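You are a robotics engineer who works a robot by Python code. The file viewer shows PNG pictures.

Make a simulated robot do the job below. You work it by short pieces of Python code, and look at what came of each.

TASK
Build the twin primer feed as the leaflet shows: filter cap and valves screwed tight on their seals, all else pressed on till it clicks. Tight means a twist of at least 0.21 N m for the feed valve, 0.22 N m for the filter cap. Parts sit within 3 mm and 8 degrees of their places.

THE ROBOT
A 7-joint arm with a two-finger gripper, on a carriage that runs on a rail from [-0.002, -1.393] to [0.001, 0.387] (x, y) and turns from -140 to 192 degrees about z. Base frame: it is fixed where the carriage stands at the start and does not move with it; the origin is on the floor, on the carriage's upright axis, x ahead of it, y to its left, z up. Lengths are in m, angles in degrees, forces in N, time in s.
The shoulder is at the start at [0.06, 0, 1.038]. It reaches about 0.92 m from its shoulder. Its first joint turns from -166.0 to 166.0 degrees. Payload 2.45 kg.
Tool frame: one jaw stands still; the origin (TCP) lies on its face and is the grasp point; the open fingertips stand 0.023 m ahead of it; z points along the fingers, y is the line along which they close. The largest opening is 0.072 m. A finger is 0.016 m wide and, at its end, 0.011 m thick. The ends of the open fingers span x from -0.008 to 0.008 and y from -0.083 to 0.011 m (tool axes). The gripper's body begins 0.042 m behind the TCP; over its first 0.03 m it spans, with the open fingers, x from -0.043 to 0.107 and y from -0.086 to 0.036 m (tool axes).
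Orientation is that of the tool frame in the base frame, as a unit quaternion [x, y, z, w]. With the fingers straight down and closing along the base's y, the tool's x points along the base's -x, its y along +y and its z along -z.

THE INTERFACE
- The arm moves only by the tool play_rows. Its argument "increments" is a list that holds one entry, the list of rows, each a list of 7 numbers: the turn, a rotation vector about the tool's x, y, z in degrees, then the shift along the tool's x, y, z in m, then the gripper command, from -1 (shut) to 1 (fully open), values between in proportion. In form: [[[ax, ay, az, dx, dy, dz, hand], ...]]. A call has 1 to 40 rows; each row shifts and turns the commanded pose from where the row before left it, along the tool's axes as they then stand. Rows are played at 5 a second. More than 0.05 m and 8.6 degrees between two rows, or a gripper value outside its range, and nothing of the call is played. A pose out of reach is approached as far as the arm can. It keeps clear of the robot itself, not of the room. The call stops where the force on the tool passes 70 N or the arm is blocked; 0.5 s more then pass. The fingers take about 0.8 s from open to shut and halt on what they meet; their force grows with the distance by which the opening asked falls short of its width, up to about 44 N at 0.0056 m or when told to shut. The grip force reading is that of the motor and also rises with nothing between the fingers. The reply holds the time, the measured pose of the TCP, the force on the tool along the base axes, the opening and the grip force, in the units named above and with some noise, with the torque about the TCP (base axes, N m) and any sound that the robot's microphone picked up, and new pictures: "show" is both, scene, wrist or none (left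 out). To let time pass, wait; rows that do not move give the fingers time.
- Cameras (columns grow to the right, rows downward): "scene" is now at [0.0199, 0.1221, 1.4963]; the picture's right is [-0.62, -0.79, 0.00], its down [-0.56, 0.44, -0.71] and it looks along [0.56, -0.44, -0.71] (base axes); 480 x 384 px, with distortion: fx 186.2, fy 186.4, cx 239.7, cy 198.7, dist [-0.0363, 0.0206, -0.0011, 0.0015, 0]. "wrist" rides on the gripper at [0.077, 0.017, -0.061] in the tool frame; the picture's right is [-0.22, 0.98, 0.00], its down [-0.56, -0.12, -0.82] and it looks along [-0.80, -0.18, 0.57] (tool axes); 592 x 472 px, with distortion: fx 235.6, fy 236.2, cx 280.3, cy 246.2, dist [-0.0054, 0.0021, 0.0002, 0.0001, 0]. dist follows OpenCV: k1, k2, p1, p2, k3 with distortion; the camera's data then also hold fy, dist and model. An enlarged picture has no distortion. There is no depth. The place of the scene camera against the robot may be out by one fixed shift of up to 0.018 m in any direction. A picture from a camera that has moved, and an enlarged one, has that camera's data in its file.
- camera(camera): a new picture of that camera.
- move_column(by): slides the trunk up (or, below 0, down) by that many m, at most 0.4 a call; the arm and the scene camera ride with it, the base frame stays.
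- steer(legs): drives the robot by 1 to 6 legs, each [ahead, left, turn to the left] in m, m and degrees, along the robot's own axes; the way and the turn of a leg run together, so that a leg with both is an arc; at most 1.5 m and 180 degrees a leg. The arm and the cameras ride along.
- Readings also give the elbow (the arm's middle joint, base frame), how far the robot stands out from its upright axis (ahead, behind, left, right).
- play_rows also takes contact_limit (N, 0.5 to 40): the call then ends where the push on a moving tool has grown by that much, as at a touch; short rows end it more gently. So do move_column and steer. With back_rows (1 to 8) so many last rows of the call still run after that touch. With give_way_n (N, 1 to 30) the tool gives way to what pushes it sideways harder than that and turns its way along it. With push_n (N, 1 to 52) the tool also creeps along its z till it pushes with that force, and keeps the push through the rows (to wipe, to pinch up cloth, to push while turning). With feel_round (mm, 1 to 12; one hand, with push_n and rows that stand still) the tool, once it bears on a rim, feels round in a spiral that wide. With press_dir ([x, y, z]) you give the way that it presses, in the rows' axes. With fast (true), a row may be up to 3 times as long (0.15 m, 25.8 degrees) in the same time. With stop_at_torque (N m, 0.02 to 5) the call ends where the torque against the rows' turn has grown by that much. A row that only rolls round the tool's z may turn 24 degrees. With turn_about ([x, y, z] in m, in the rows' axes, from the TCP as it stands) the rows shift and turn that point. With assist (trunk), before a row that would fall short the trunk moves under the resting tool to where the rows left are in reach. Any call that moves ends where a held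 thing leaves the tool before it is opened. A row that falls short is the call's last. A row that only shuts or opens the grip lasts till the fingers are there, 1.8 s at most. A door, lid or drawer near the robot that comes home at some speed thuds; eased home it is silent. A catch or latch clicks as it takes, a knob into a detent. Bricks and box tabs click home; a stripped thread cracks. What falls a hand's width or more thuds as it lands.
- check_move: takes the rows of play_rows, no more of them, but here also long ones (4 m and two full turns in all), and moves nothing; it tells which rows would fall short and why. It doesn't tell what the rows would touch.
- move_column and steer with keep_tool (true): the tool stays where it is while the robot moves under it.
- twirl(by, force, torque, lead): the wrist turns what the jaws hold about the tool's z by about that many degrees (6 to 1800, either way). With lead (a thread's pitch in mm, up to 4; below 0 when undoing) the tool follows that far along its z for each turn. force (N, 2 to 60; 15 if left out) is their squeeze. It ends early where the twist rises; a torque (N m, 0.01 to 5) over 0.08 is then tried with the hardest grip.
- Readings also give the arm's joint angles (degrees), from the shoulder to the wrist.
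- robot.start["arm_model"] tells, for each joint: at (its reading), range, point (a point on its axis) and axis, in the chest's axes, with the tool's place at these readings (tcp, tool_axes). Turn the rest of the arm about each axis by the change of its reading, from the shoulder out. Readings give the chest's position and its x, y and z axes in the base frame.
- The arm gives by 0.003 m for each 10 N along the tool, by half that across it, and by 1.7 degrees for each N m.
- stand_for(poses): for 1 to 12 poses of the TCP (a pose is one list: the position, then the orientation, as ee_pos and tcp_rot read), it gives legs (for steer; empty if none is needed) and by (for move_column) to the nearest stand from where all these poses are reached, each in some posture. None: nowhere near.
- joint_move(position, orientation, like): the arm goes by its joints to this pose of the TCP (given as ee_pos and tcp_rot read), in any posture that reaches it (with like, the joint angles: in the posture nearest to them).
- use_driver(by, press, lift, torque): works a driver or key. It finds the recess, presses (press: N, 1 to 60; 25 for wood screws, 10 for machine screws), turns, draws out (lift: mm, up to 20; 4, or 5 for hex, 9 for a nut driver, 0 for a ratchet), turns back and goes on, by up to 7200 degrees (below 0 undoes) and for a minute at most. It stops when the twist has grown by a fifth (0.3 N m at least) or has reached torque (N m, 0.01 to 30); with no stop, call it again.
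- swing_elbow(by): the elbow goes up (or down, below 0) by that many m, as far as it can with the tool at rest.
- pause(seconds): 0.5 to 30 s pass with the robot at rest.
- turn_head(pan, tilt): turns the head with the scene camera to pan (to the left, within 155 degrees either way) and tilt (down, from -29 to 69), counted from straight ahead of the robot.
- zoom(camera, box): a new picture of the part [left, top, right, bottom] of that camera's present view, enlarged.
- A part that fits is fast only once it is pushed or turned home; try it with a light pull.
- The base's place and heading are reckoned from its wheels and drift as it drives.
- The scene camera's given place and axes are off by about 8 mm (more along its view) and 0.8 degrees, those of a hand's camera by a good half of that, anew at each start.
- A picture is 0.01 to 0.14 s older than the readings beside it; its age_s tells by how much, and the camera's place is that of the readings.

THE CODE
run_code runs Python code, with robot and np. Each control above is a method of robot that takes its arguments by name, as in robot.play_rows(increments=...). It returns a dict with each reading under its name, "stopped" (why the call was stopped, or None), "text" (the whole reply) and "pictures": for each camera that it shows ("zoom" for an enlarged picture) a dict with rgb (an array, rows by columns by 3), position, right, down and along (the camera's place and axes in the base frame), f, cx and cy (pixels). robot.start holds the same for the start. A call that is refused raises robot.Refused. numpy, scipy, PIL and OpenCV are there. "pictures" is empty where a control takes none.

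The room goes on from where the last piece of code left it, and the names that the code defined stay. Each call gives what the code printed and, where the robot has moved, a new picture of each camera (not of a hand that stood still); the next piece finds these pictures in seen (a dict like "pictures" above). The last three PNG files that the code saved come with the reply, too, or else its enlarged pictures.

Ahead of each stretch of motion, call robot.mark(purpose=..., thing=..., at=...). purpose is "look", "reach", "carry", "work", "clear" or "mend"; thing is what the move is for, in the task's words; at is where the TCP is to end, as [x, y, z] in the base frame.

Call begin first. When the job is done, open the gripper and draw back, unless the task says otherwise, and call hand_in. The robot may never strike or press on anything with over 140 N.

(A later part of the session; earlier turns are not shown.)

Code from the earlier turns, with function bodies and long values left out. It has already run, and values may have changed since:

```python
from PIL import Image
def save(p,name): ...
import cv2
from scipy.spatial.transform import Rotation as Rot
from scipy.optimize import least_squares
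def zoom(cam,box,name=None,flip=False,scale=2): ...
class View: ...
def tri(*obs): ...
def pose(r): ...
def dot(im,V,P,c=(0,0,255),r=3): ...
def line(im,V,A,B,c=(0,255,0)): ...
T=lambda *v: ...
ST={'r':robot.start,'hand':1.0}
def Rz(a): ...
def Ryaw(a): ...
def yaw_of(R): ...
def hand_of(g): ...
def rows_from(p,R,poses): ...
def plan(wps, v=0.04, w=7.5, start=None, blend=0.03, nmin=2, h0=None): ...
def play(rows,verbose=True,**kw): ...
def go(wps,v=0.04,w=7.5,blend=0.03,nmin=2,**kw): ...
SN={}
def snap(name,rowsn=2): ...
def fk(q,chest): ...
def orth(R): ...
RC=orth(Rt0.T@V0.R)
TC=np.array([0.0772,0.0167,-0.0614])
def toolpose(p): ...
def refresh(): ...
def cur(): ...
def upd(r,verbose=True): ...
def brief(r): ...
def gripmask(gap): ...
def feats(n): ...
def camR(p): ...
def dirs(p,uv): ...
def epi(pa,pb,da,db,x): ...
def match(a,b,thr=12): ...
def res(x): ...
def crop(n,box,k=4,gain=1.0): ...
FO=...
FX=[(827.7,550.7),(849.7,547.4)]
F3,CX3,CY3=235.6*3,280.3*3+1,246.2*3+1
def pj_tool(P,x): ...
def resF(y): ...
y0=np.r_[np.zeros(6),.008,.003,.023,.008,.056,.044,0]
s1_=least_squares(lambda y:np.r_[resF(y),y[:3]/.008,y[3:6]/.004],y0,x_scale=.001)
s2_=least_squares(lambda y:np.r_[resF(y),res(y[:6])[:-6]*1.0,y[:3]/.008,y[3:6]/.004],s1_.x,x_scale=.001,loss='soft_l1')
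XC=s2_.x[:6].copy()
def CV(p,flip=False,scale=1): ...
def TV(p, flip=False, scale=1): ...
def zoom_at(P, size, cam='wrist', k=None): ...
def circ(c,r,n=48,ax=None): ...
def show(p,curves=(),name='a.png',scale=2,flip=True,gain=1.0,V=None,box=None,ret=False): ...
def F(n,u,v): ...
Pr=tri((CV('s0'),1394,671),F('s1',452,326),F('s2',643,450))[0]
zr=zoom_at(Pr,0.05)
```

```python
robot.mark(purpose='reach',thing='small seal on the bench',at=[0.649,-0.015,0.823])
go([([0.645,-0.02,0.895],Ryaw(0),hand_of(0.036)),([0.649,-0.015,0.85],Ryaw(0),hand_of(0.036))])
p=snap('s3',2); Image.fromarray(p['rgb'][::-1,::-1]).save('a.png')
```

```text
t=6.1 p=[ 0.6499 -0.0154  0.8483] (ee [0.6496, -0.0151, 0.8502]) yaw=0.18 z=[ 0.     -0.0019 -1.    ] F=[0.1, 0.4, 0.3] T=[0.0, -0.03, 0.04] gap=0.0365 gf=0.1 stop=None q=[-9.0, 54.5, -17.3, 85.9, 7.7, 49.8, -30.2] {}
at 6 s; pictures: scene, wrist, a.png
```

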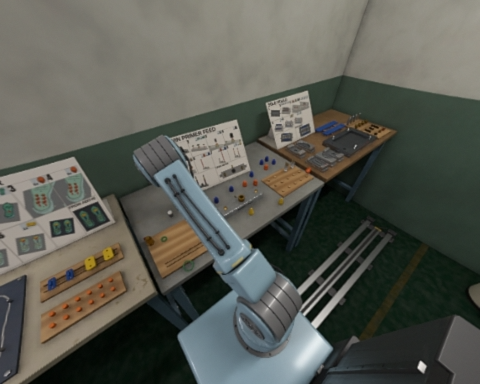

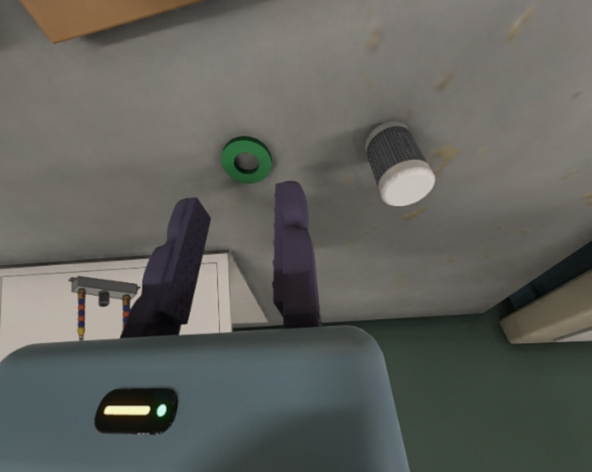

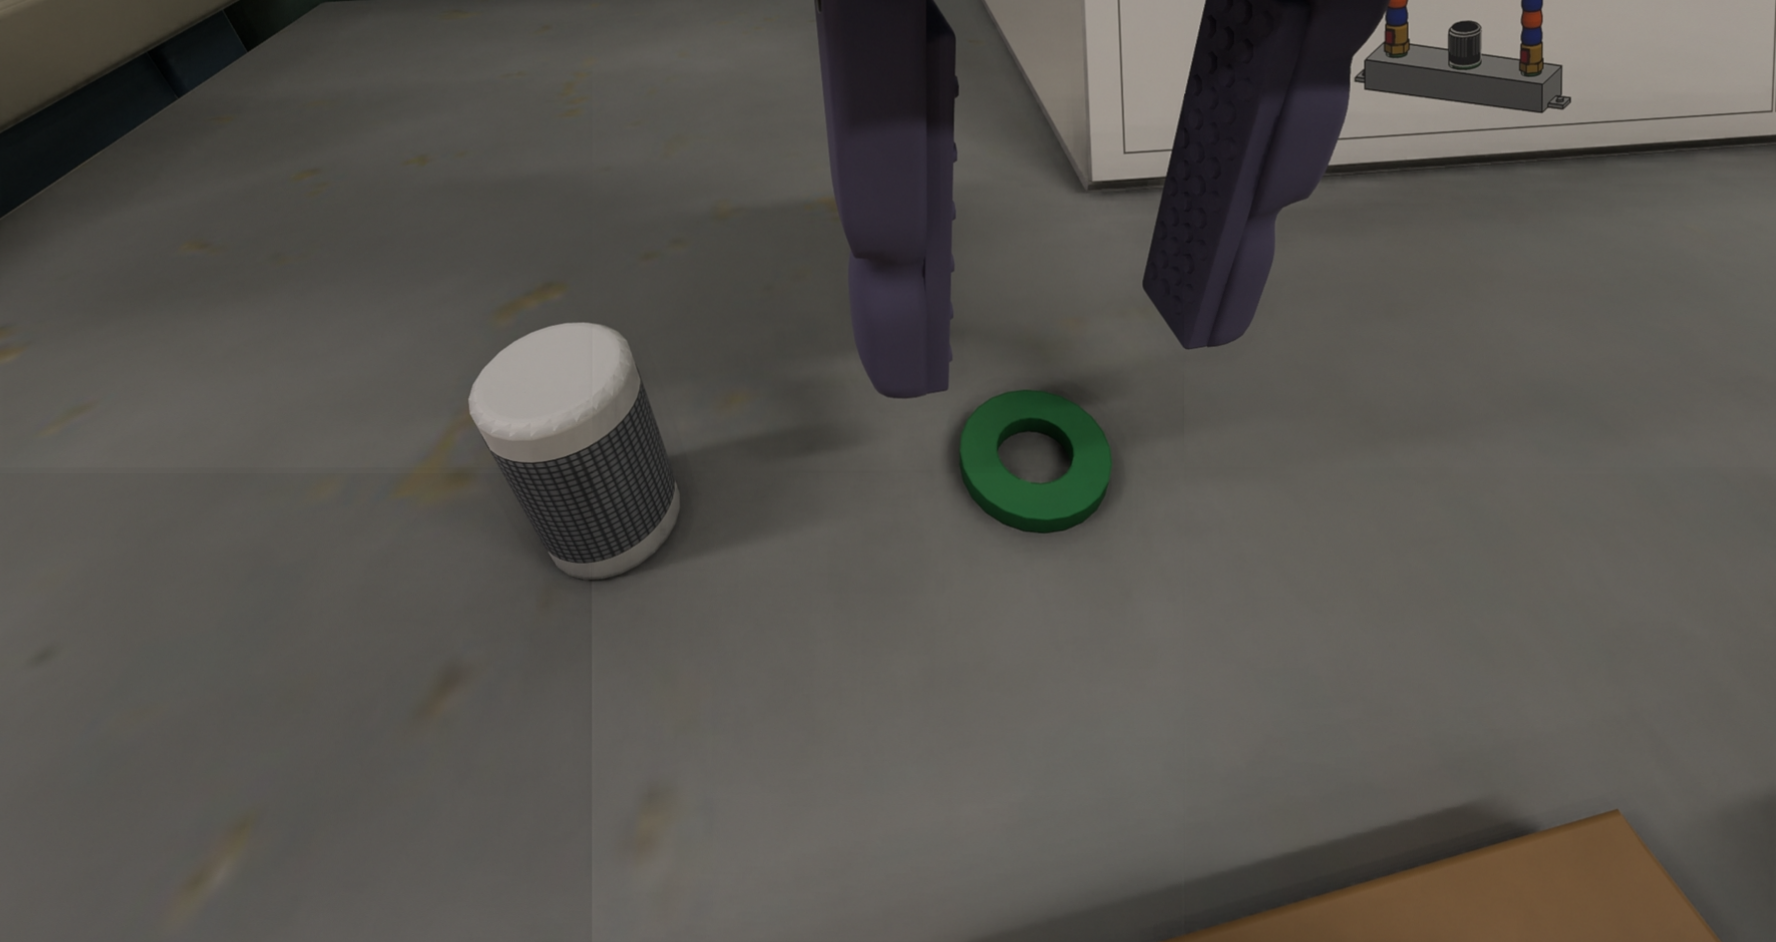

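```python
from scipy import ndimage as ndi
def score(a,col):
    a=cv2.GaussianBlur(a.astype(np.float32),(0,0),0.7); r,g,b=a[...,0],a[...,1],a[...,2]; s=r+g+b+12
    return dict(green=lambda:(g-(r+b)/2)/s,blue=lambda:(b-(r+g)/2)/s,orange=lambda:(r-(g+b)/2)/s,yellow=lambda:((r+g)/2-b)/s,brass=lambda:((r+g)/2-b)/s,dark=lambda:-s/255,bright=lambda:s/255)[col]()
THR=dict(green=0.14,blue=0.24,orange=0.27,yellow=0.22,brass=0.2)
def contours(p,col,P,rad,V=None,thr=None,minlen=30):
    if isinstance(p,str): p=SN[p]['p']
    V=V or CV(p); q=V.proj(P)[0]; d=(np.array(P)-V.o)@V.R[:,2]; rr=rad/np.linalg.norm(np.array(P)-V.o)*p['f']*(np.linalg.norm(np.array(P)-V.o)/d)**2
    H,W=p['rgb'].shape[:2]; x0,y0,x1,y1=int(max(q[0]-rr,0)),int(max(q[1]-rr,0)),int(min(q[0]+rr,W)),int(min(q[1]+rr,H))
    s=score(p['rgb'][y0:y1,x0:x1],col); s=cv2.resize(s,None,fx=3,fy=3,interpolation=cv2.INTER_LINEAR)
    m=(s>(THR[col] if thr is None else thr)).astype(np.uint8)
    cs,hi=cv2.findContours(m,cv2.RETR_CCOMP,cv2.CHAIN_APPROX_NONE)
    outer=[i for i in range(len(cs)) if hi[0][i][3]<0]; 
    i0=max(outer,key=lambda i:cv2.contourArea(cs[i])/(1+(np.linalg.norm(cs[i][:,0].mean(0)/3+[x0,y0]-q)/rr*3)**4))
    def cvt(c):
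        c=c[:,0]; ok=(c[:,0]>1)&(c[:,1]>1)&(c[:,0]<m.shape[1]-2)&(c[:,1]<m.shape[0]-2); c=c[ok]
        c=c[::max(1,len(c)//150)]; return (c+.5)/3-.5+[x0,y0]
    holes=[cs[i] for i in range(len(cs)) if hi[0][i][3]==i0 and len(cs[i])>minlen*3]
    return cvt(cs[i0]),(cvt(max(holes,key=len)) if holes else np.zeros((0,2)))
def rays(V,uv):
    d=np.c_[(uv[:,0]-V.K[0,2])/V.K[0,0],(uv[:,1]-V.K[1,2])/V.K[1,1],np.ones(len(uv))]@V.R.T
    return d/np.linalg.norm(d,axis=1)[:,None]
def axR(ax):
    ax=np.array(ax,float)/np.linalg.norm(ax); v=np.cross([0,0,1.],ax); s=np.linalg.norm(v)
    if s<1e-9: return np.eye(3) if ax[2]>0 else np.diag([1.,-1,-1])
    return Rot.from_rotvec(v/s*np.arctan2(s,ax[2])).as_matrix()
def silres(V,uv,c,prof,ax=None,hole=False):
    # prof: array of (r,z); distance of each ray to the body's outline
    D=rays(V,uv); o=V.o-c
    if ax is not None: Q=axR(ax); D=D@Q; o=o@Q
    t=(prof[None,:,1]-o[2])/D[:,2:3]; X=o[0]+t*D[:,0:1];Y=o[1]+t*D[:,1:2]; d=np.hypot(X,Y)
    e=d-prof[None,:,0]; i=e.argmax(1) if hole else e.argmin(1); k=np.arange(len(D))
    nx,ny=X[k,i]/d[k,i],Y[k,i]/d[k,i]; sl=(nx*D[:,0]+ny*D[:,1])/D[:,2]
    return e[k,i]/np.sqrt(1+sl**2)
def cyl(r,z0,z1,n=8): return np.c_[np.full(n,r),np.linspace(z0,z1,n)]
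def fit_ring(obs,c0,ro,ri,h,free=(0,1,2,3,4,5),ax=(0,0),sig=None):
    x0=np.r_[c0,ro,ri,h,ax]; free=list(free)
    def f(y):
        x=x0.copy();x[free]=y;out=[];A=[x[6],x[7],np.sqrt(1-x[6]**2-x[7]**2)]
        for V,(co,ci) in obs:
            out.append(silres(V,co,x[:3],cyl(x[3],0,x[5]),A))
            if len(ci): out.append(silres(V,ci,x[:3],cyl(x[4],0,x[5],2),A,hole=True))
        return np.concatenate(out)*1000
    s=least_squares(f,x0[free],loss='cauchy',f_scale=0.15,x_scale=0.001); x=x0.copy();x[free]=s.x
    print('ring',x,'med res mm',np.median(abs(s.fun)).round(3)); return x
zr3=zoom_at(Pr,0.05)
obs=[(CV(p),contours(p,'green',Pr,0.022)) for p in(zr,zr3,'s1')]
x=fit_ring(obs,Pr,.013,.0065,.004)
x=fit_ring(obs[:2],Pr,.013,.0065,.004)
show(zr3,[circ(x[:3]+[0,0,x[5]],x[3]),circ(x[:3]+[0,0,x[5]],x[4]),circ(x[:3],x[3])])
print(tri(F('s1',507,397),F('s2',786,597),F('s3',1618,811)))
print(tri(F('s1',569,224),F('s2',768,277),F('s3',1091,183)))
```

```text
ring [ 0.6461 -0.0316  0.7993  0.0129  0.0063  0.0026  0.      0.    ] med res mm 0.136
ring [ 0.6462 -0.0315  0.7984  0.0129  0.0066  0.0037  0.      0.    ] med res mm 0.105
(array([ 0.5846, -0.0755,  0.8099]), array([0.0002, 0.0001, 0.0001]))
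(array([ 0.7225, -0.0733,  0.8028]), array([0.0004, 0.0004, 0.0005]))
at 6 s; pictures: a.png
```

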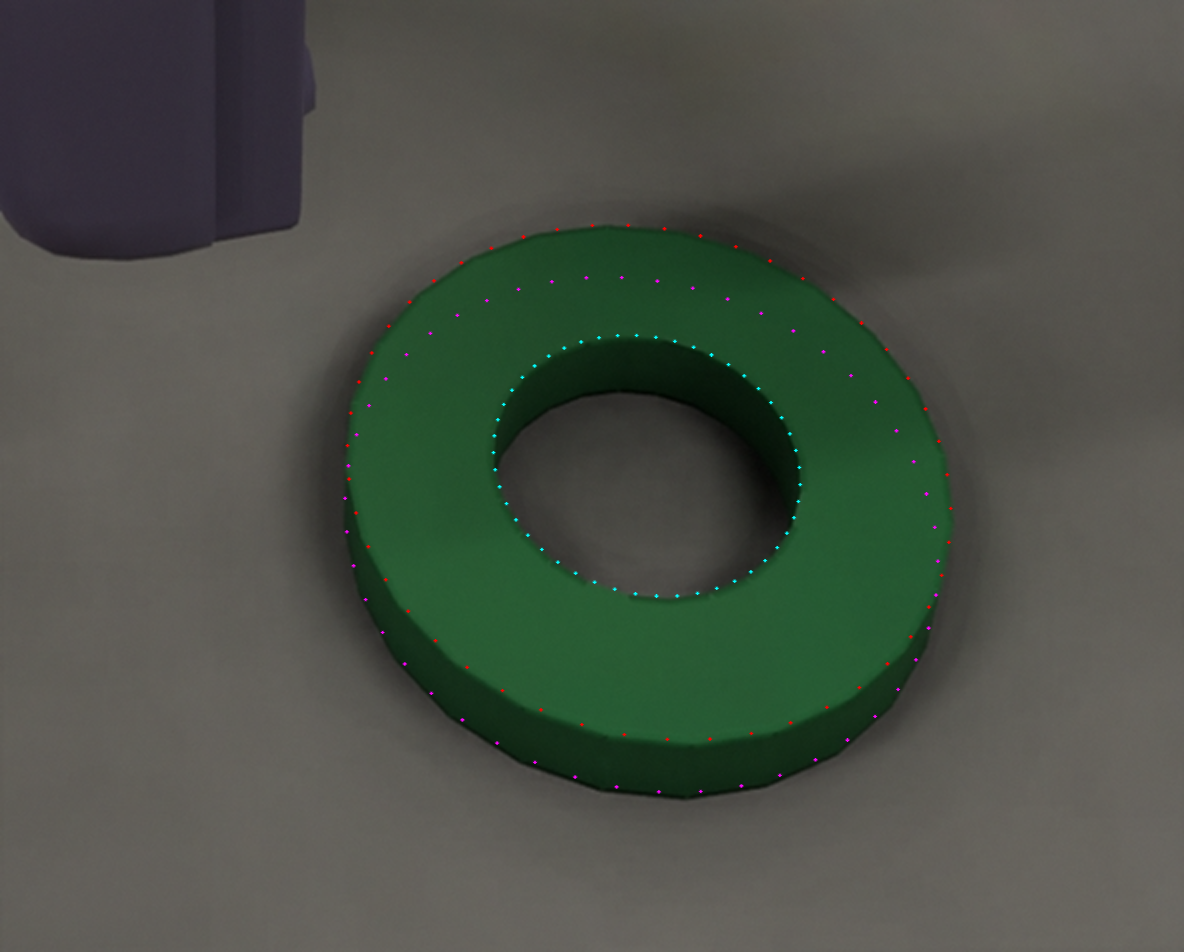

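```python
robot.mark(purpose='reach',thing='small seal on the bench',at=[0.6462,-0.017,0.8215])
p_,R_=cur()
rows=rows_from(p_,R_,[(np.array([0.6462,-0.0168,z]),Ryaw(0),hand_of(0.033)) for z in (0.843,0.836,0.830,0.826,0.824,0.8228,0.8218,0.8208,0.8198,0.819)])
r=play(rows,contact_limit=2.5); print(r['text'][:300])
zr4=zoom_at(Pr,0.06); show(zr4,[circ(x[:3]+[0,0,x[5]],x[3]),circ(x[:3]+[0,0,x[5]],x[4]),circ(x[:3],x[3])])
```

```text
t=8.9 p=[ 0.6451 -0.0163  0.8239] (ee [0.6437, -0.0144, 0.8242]) yaw=0.20 z=[ 0.0062  0.0045 -1.    ] F=[-0.4, -0.5, 0.2] T=[-0.02, -0.03, 0.04] gap=0.0332 gf=0.1 stop=stopped in row 10: the force on the tool changed by as much as was asked; the commanded pose now lies on the row's line, as far along as the tool got q=[-8.1, 56.4, -15.9, 87.1, 9.8, 45.7, -30.0] {'stopped in row 10': "the force on the tool changed by as much as was asked; the commanded pose now lies on the row's line, as far along as the tool got"}
time_s: 8.9
ee_pos: [0.6437, -0.0144, 0.8242]
tcp_rot: [-0.002, 1.0, 0.003, 0.002]
wrist_force: [-0.4, -0.5, 0.2]
torque: [-0.02, -0.03, 0.04]
finger_gap: 0.0332
grasp_force: 0.1
joint angles: [-8.1, 56.4, -15.9, 87.1, 9.8, 45.7, -30.0]
elbow: [0.4178, 0.0406, 1.232]
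joints allow a turn about the to
at 9 s; pictures: scene, wrist, a.png
```

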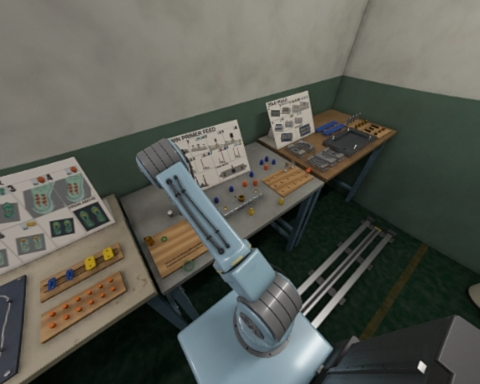

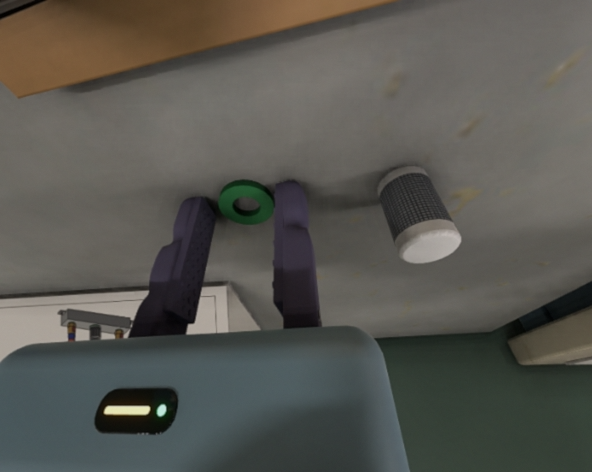

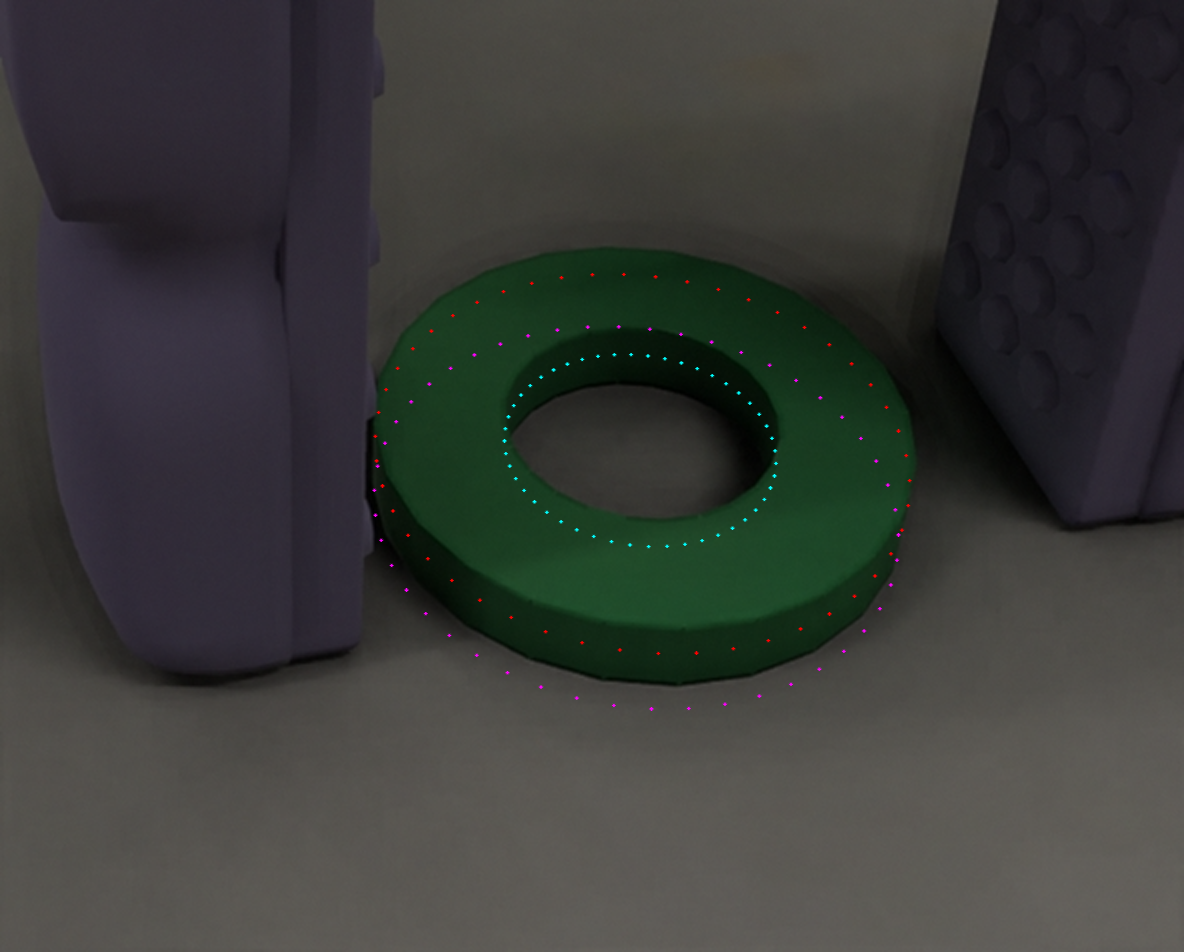

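```python
p_,R_=cur()
def to_tool(P): 
    p_,R_=cur(); return (np.array(P)-p_)@R_
for ro in (.0129,.013,.0132):
    x4=fit_ring([(CV(zr4),contours(zr4,'green',Pr+[0,0,.004],0.022))],x[:3],ro,.0065,.004,free=(0,1,2,4,5)); print(to_tool(x4[:3]))
    x3=fit_ring([obs[1]],x[:3],ro,.0065,.004,free=(0,1,2,4,5))
    x2=fit_ring([obs[0]],x[:3],ro,.0065,.004,free=(0,1,2,4,5))
print(fk(ST['r']['joint angles'],ST['r']['chest position']))
p=snap('s4',2)
```

```text
ring [ 0.6464 -0.0316  0.7999  0.0129  0.0066  0.0038  0.      0.    ] med res mm 0.029
[-0.0011 -0.0154  0.024 ]
ring [ 0.6462 -0.0315  0.7981  0.0129  0.0066  0.0038  0.      0.    ] med res mm 0.019
ring [ 0.6456 -0.0319  0.7996  0.0129  0.0065  0.0034  0.      0.    ] med res mm 0.03
ring [ 0.647  -0.0318  0.7992  0.013   0.0066  0.0038  0.      0.    ] med res mm 0.03
[-0.0017 -0.0157  0.0246]
ring [ 0.6468 -0.0318  0.7972  0.013   0.0066  0.0038  0.      0.    ] med res mm 0.019
ring [ 0.6469 -0.0315  0.7981  0.013   0.0065  0.0034  0.      0.    ] med res mm 0.03
ring [ 0.6482 -0.0323  0.798   0.0132  0.0068  0.0038  0.      0.    ] med res mm 0.03
[-0.0028 -0.0162  0.0259]
ring [ 0.6479 -0.0323  0.7956  0.0132  0.0067  0.0039  0.      0.    ] med res mm 0.019
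ring [ 0.6493 -0.0305  0.795   0.0132  0.0066  0.0034  0.      0.    ] med res mm 0.031
(array([ 0.6445, -0.016 ,  0.8239]), array([[-1.    , -0.0035,  0.005 ],
       [-0.0034,  1.    ,  0.0061],
       [-0.005 ,  0.0061, -1.    ]]))
at 9 s; pictures: 076_zoom.png, 077_zoom.png, 078_zoom.png
```

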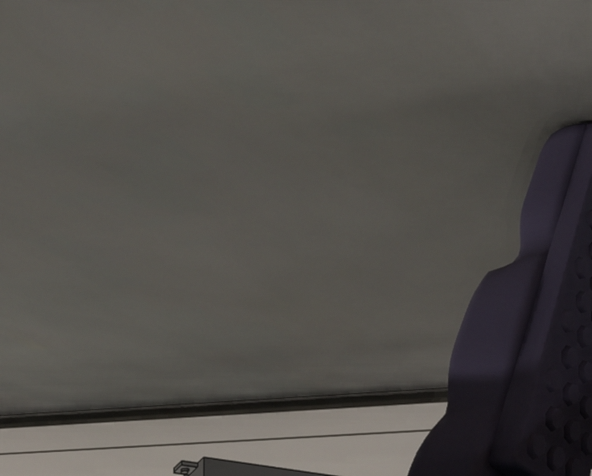

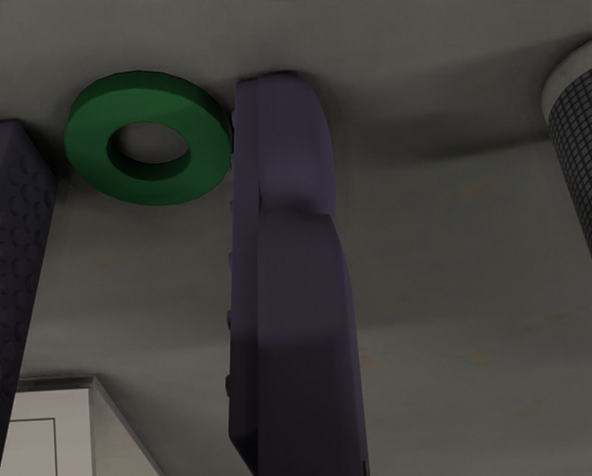

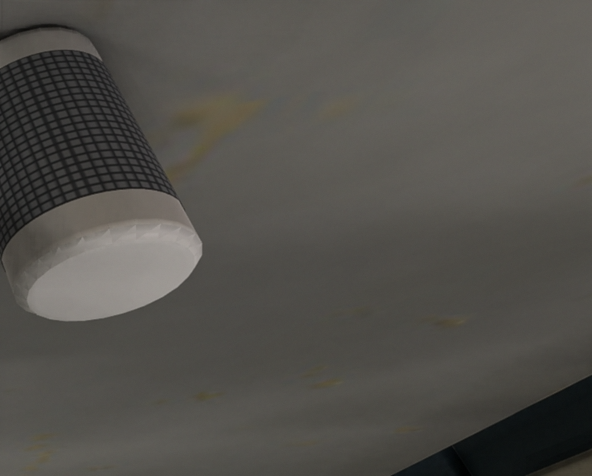

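```python
robot.mark(purpose='reach',thing='small seal on the bench',at=[0.646,-0.0185,0.824])
h=hand_of(0.0238)
r=play([[0,0,0,-0.0005,-0.001,0,hand_of(0.029)],[0,0,0,-0.0005,-0.001,0,h],[0,0,0,0,0,0,h],[0,0,0,0,0,0,h]])
def world(Pt):
    p_,R_=cur(); return p_+R_@np.array(Pt)
def ring_in_hand(c0,ro,ri,h,name='a.png',size=0.06):
    z=zoom_at(world(c0),size); V=TV(z)
    co=contours(z,'green',np.array(c0),ro*1.7,V=V)
    # tool frame: ring extends from z=c to c+h (top face first)
    x=fit_ring([(V,co)],np.array(c0),ro,ri,h,free=(0,1,2,6,7)); A=[x[6],x[7],1]
    show(z,[circ(x[:3],ro,ax=A),circ(x[:3],ri,ax=A),circ(x[:3]+np.array(A)*h,ro,ax=A)],V=V,name=name)
    return x
xh=ring_in_hand([0,-0.013,0.02],.0129,.0066,.0038)
```

```text
t=9.8 p=[ 0.6445 -0.019   0.8232] (ee [0.6445, -0.0171, 0.824]) yaw=0.14 z=[ 0.005   0.0046 -1.    ] F=[0.3, 1.0, 0.0] T=[0.01, -0.01, 0.03] gap=0.0247 gf=0.0 stop=None q=[-7.9, 56.4, -15.9, 87.0, 9.7, 45.7, -30.2] {'mean force': [0.15, -0.13, -0.06]}
ring [-0.0013 -0.0127  0.0207  0.0129  0.0066  0.0038  0.0028 -0.0113] med res mm 0.035
at 10 s; pictures: scene, wrist, a.png
```

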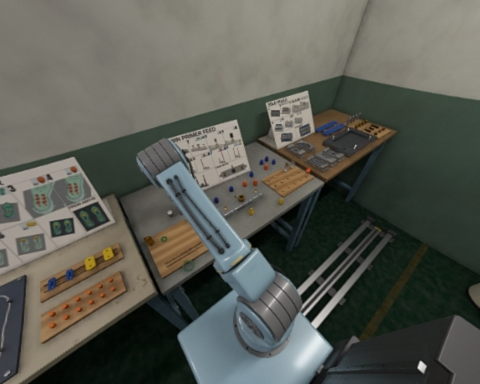

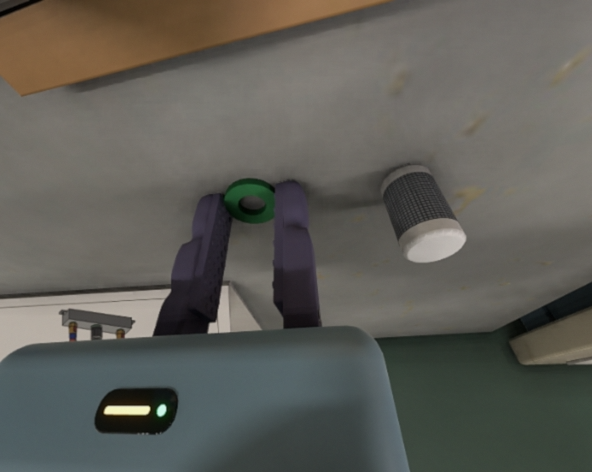

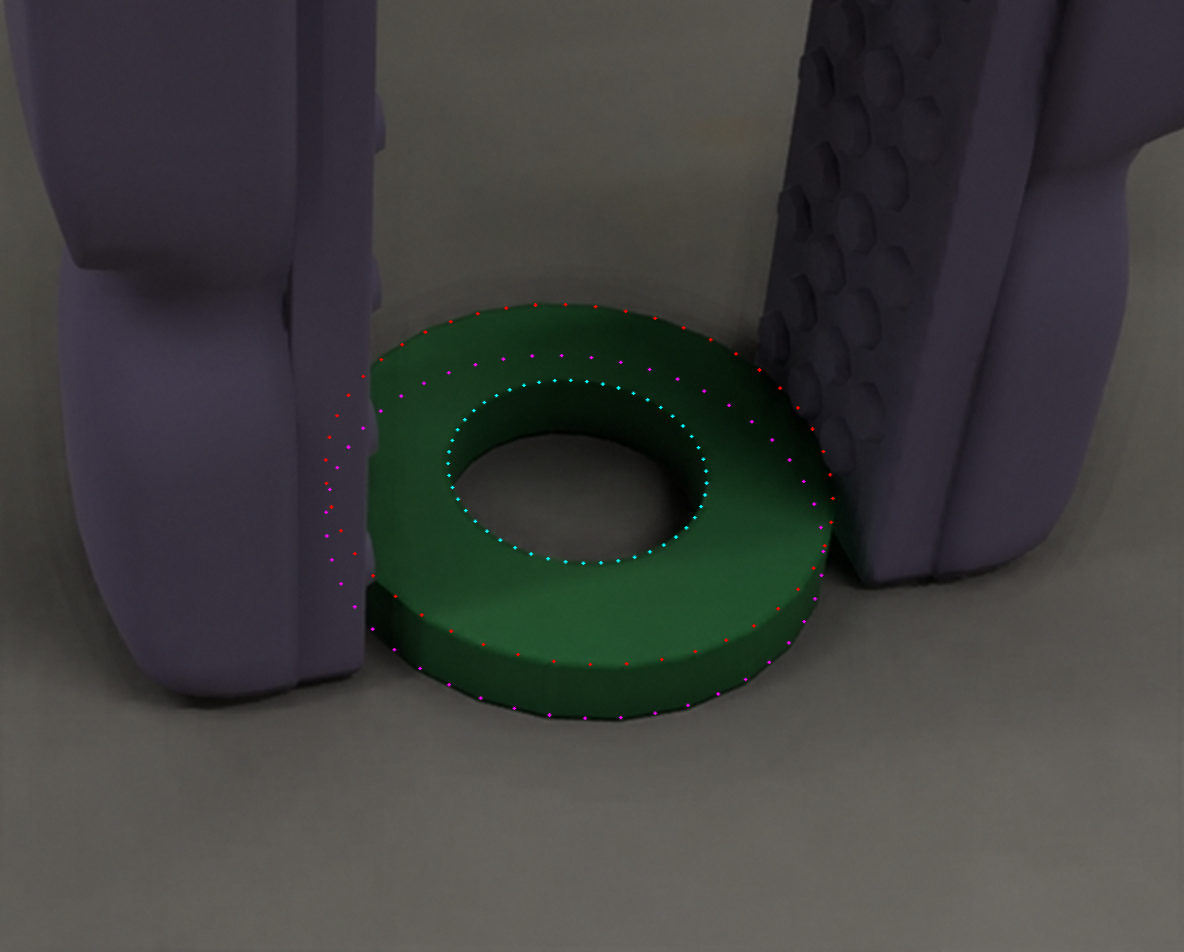

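```python
h=hand_of(0.0206)
r=play([[0,0,0,0,0,0,h],[0,0,0,0,0,0,h]])
xh=ring_in_hand([0,-0.013,0.02],.0129,.0066,.0038)
```

```text
t=10.4 p=[ 0.6451 -0.0193  0.8233] (ee [0.645, -0.0174, 0.8241]) yaw=0.14 z=[ 0.0053  0.0046 -1.    ] F=[0.0, -0.3, -0.1] T=[-0.02, 0.02, -0.03] gap=0.0234 gf=22.9 stop=None q=[-7.9, 56.4, -15.9, 86.9, 9.7, 45.8, -30.2] {'mean force': [0.03, 0.26, 0.11]}
ring [-0.0011 -0.0121  0.0206  0.0129  0.0066  0.0038  0.0037 -0.012 ] med res mm 0.034
at 10 s; pictures: scene, wrist, a.png
```

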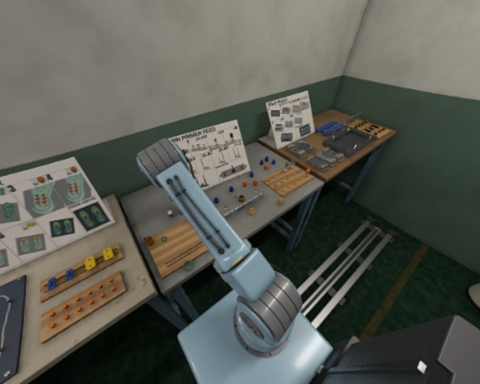

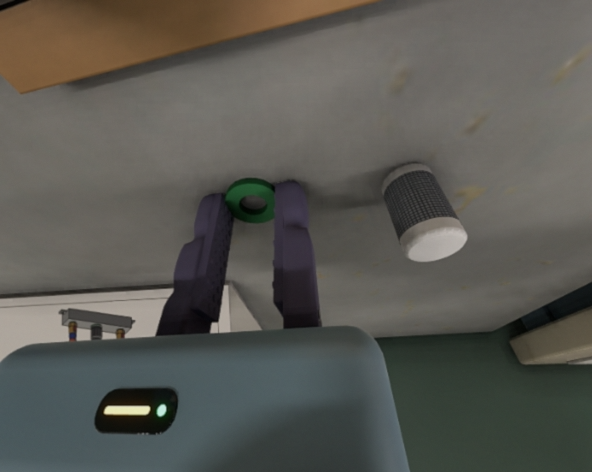

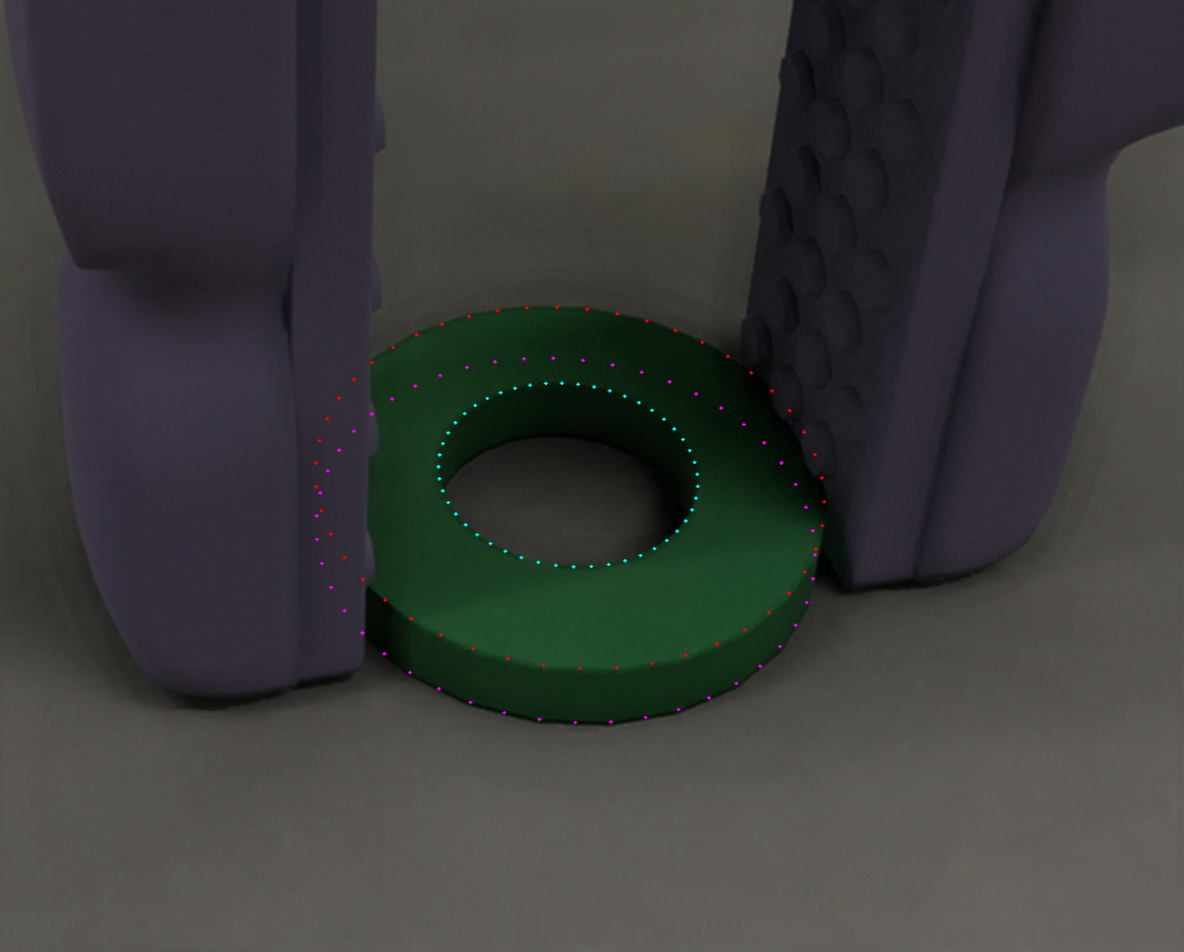

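```python
STL=np.array([0.504,-0.1798,0.845]); STR=np.array([0.5043,-0.3704,0.845]); BOSS=np.array([0.5042,-0.275,0.8552])
robot.mark(purpose='carry',thing='small seal to the left stud',at=[0.504,-0.168,0.858])
p_,R_=cur()
go([([0.645,-0.019,0.895],Ryaw(0)),([0.52,-0.155,0.905],Ryaw(0)),([0.504,-0.168,0.888],Ryaw(0))])
p=snap('s5',2); Image.fromarray(p['rgb'][::-1,::-1]).save('b.png')
xh=ring_in_hand([0,-0.012,0.02],.0127,.0065,.0038)
```

```text
t=12.8 p=[ 0.5051 -0.1664  0.8895] (ee [0.504, -0.1659, 0.8899]) yaw=0.13 z=[ 0.     -0.0014 -1.    ] F=[0.2, -0.1, -0.1] T=[0.02, 0.02, 0.0] gap=0.0234 gf=23.4 stop=None q=[9.7, 39.0, -14.6, 112.3, 8.8, 35.6, -46.1] {}
ring [-0.0004 -0.0119  0.0199  0.0127  0.0065  0.0038 -0.0098 -0.0096] med res mm 0.053
at 13 s; pictures: scene, wrist, b.png, a.png
```

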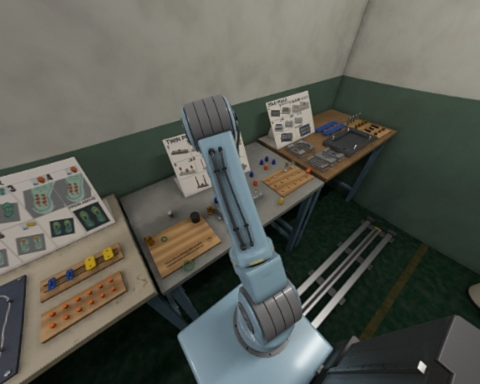

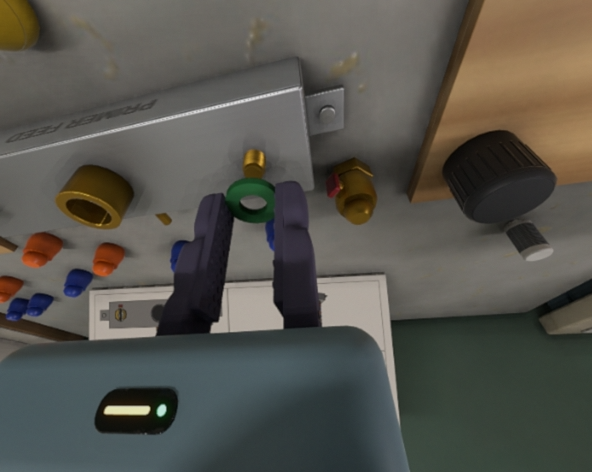

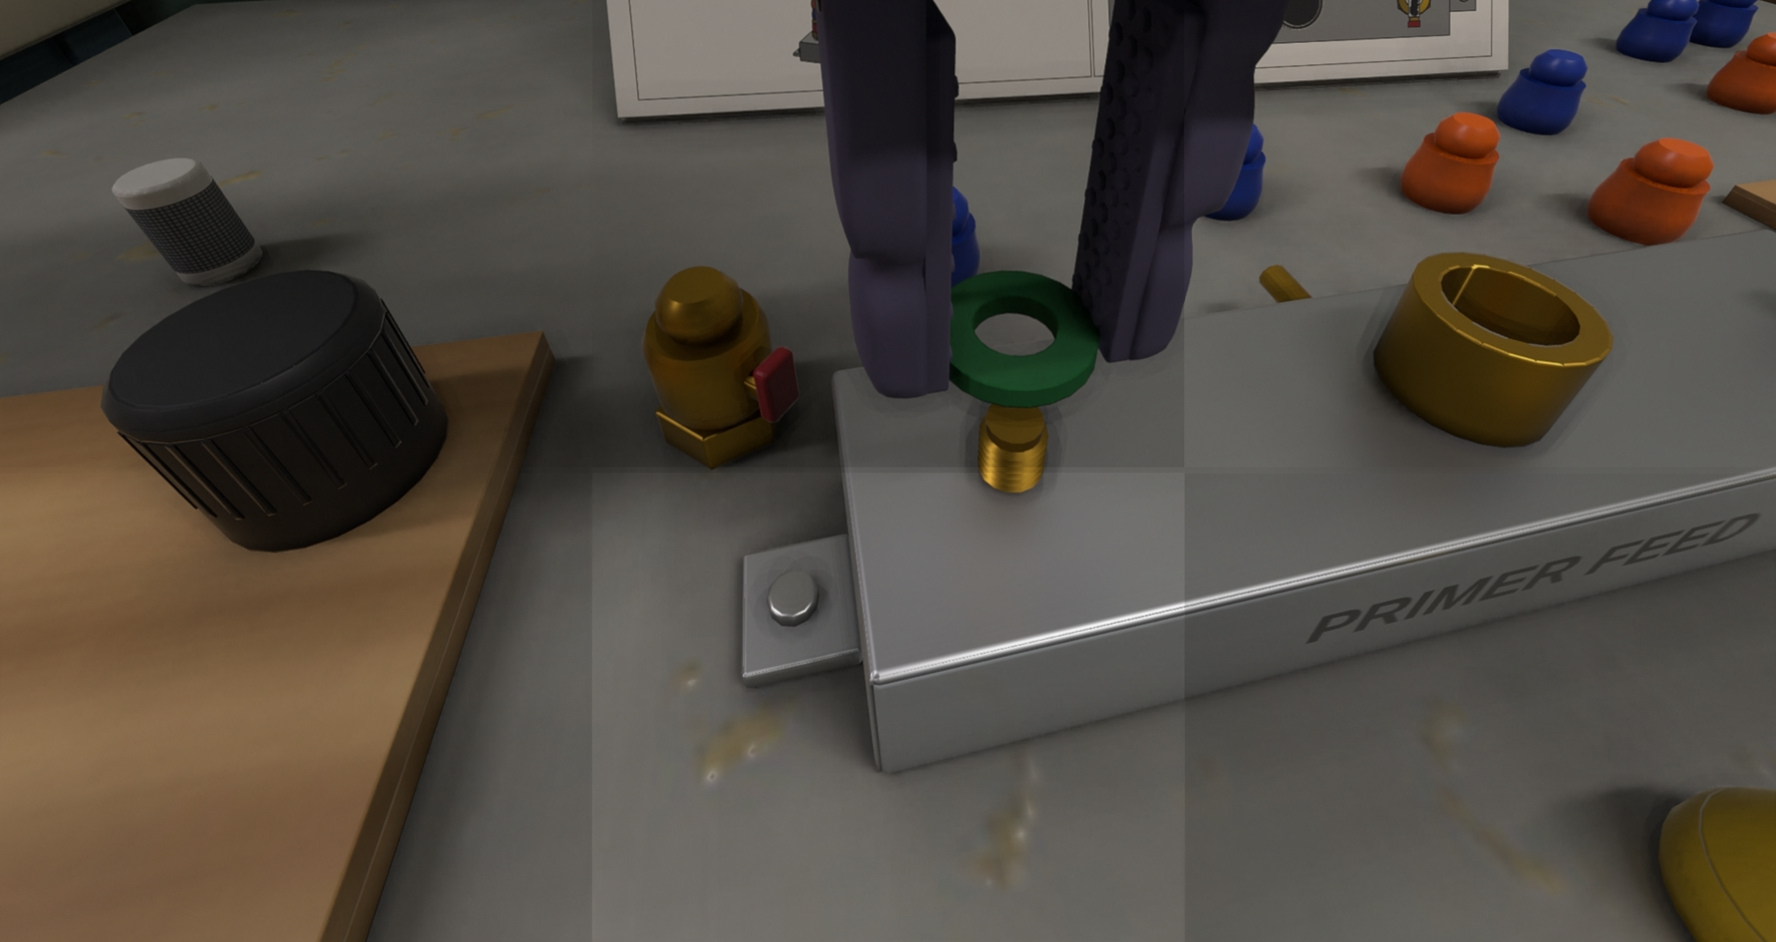

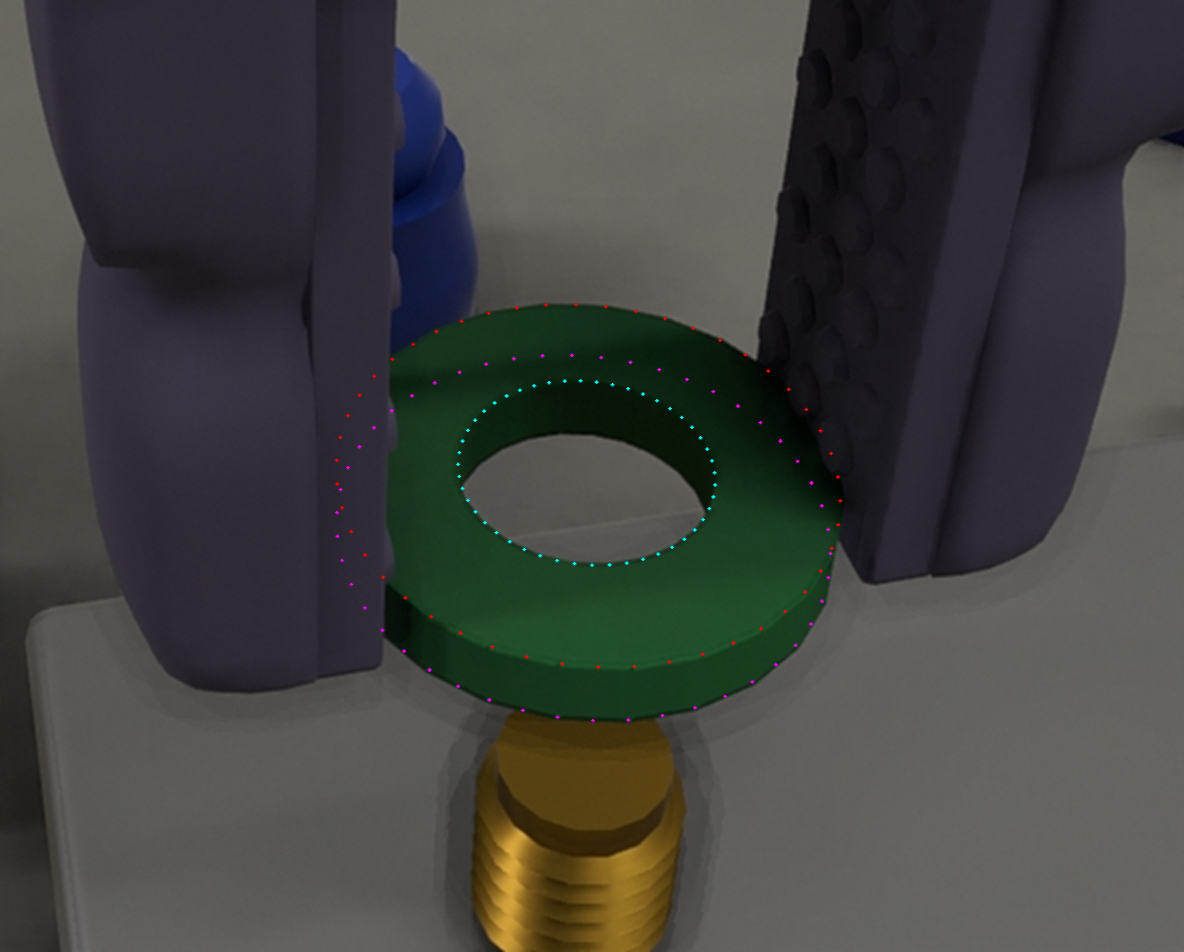

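```python
zs5=zoom_at(STL-[0,0,.005],0.05)
def studprof(r,h,r2,h2): return np.r_[cyl(r,0,h-h2-.001,10),cyl(r2,h-h2,h,3)]
def fit_gen(obs,x0,proff,free,fs=0.1,prior=None,verbose=True):
    # x: cx,cy,cz,ax,ay,shape...
    x0=np.array(x0,float);free=list(free)
    def f(y):
        x=x0.copy();x[free]=y;pr=proff(*x[5:]);A=[x[3],x[4],np.sqrt(max(1-x[3]**2-x[4]**2,1e-6))]
        o=np.concatenate([silres(V,c,x[:3],pr,A) for V,c in obs])*1000
        return o if prior is None else np.r_[o,prior(x)]
    s=least_squares(f,x0[free],loss='soft_l1',f_scale=fs*2,x_scale=0.001)
    s=least_squares(f,s.x,loss='cauchy',f_scale=fs,x_scale=0.001); x=x0.copy();x[free]=s.x
    if verbose: print('fit',x,'med res mm',np.median(abs(s.fun)).round(3),'inl',np.mean(abs(s.fun)<0.15).round(2))
    return x
def outline(x,proff,step=3):
    pr=proff(*x[5:]);A=np.array([x[3],x[4],np.sqrt(1-x[3]**2-x[4]**2)])
    idx=sorted(set(list(range(0,len(pr),step))+[len(pr)-1]))
    return [np.vstack([circ(x[:3]+A*pr[i,1],pr[i,0],ax=A) for i in idx])]
ob=[(CV(p),contours(p,'brass',STL-[0,0,.005],0.013)[0]) for p in(zs5,'s1','s2')]
x=fit_gen(ob,[.504,-.18,.8335,0,0,.006,.012,.005,.002],studprof,(0,1,2,5,6,7))
for o in ob: fit_gen([o],x,studprof,(0,1,2))
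show(zs5,outline(x,studprof))
B0=BOSS-[0,0,.01]
obb=[(CV(p),contours(p,'brass',B0,0.028)[0]) for p in('s5','s1','s0')]
bp=lambda r,h:cyl(r,0,h,12)
xb=fit_gen(obb,[.504,-.275,.8335,0,0,.015,.021],bp,(0,1,2,5,6))
for o in obb: fit_gen([o],xb,bp,(0,1,2))
show('s5',outline(xb,bp),box=(130,470,450,720),scale=3,name='b.png')
```

```text
fit [ 0.5036 -0.1794  0.8365  0.      0.      0.0057  0.0114  0.0049  0.002 ] med res mm 0.1 inl 0.62
fit [ 0.5028 -0.1788  0.8382  0.      0.      0.0057  0.0114  0.0049  0.002 ] med res mm 0.04 inl 0.84
fit [ 0.5049 -0.1792  0.8346  0.      0.      0.0057  0.0114  0.0049  0.002 ] med res mm 0.06 inl 0.87
fit [ 0.5034 -0.1786  0.8377  0.      0.      0.0057  0.0114  0.0049  0.002 ] med res mm 0.039 inl 0.87
fit [ 0.504  -0.2749  0.8345  0.      0.      0.0144  0.0229] med res mm 0.198 inl 0.4
fit [ 0.504  -0.2749  0.8345  0.      0.      0.0144  0.0229] med res mm 0.085 inl 0.71
fit [ 0.5032 -0.2744  0.8354  0.      0.      0.0144  0.0229] med res mm 0.343 inl 0.43
fit [ 0.5143 -0.2726  0.8249  0.      0.      0.0144  0.0229] med res mm 0.115 inl 0.58
at 13 s; pictures: a.png, b.png
```

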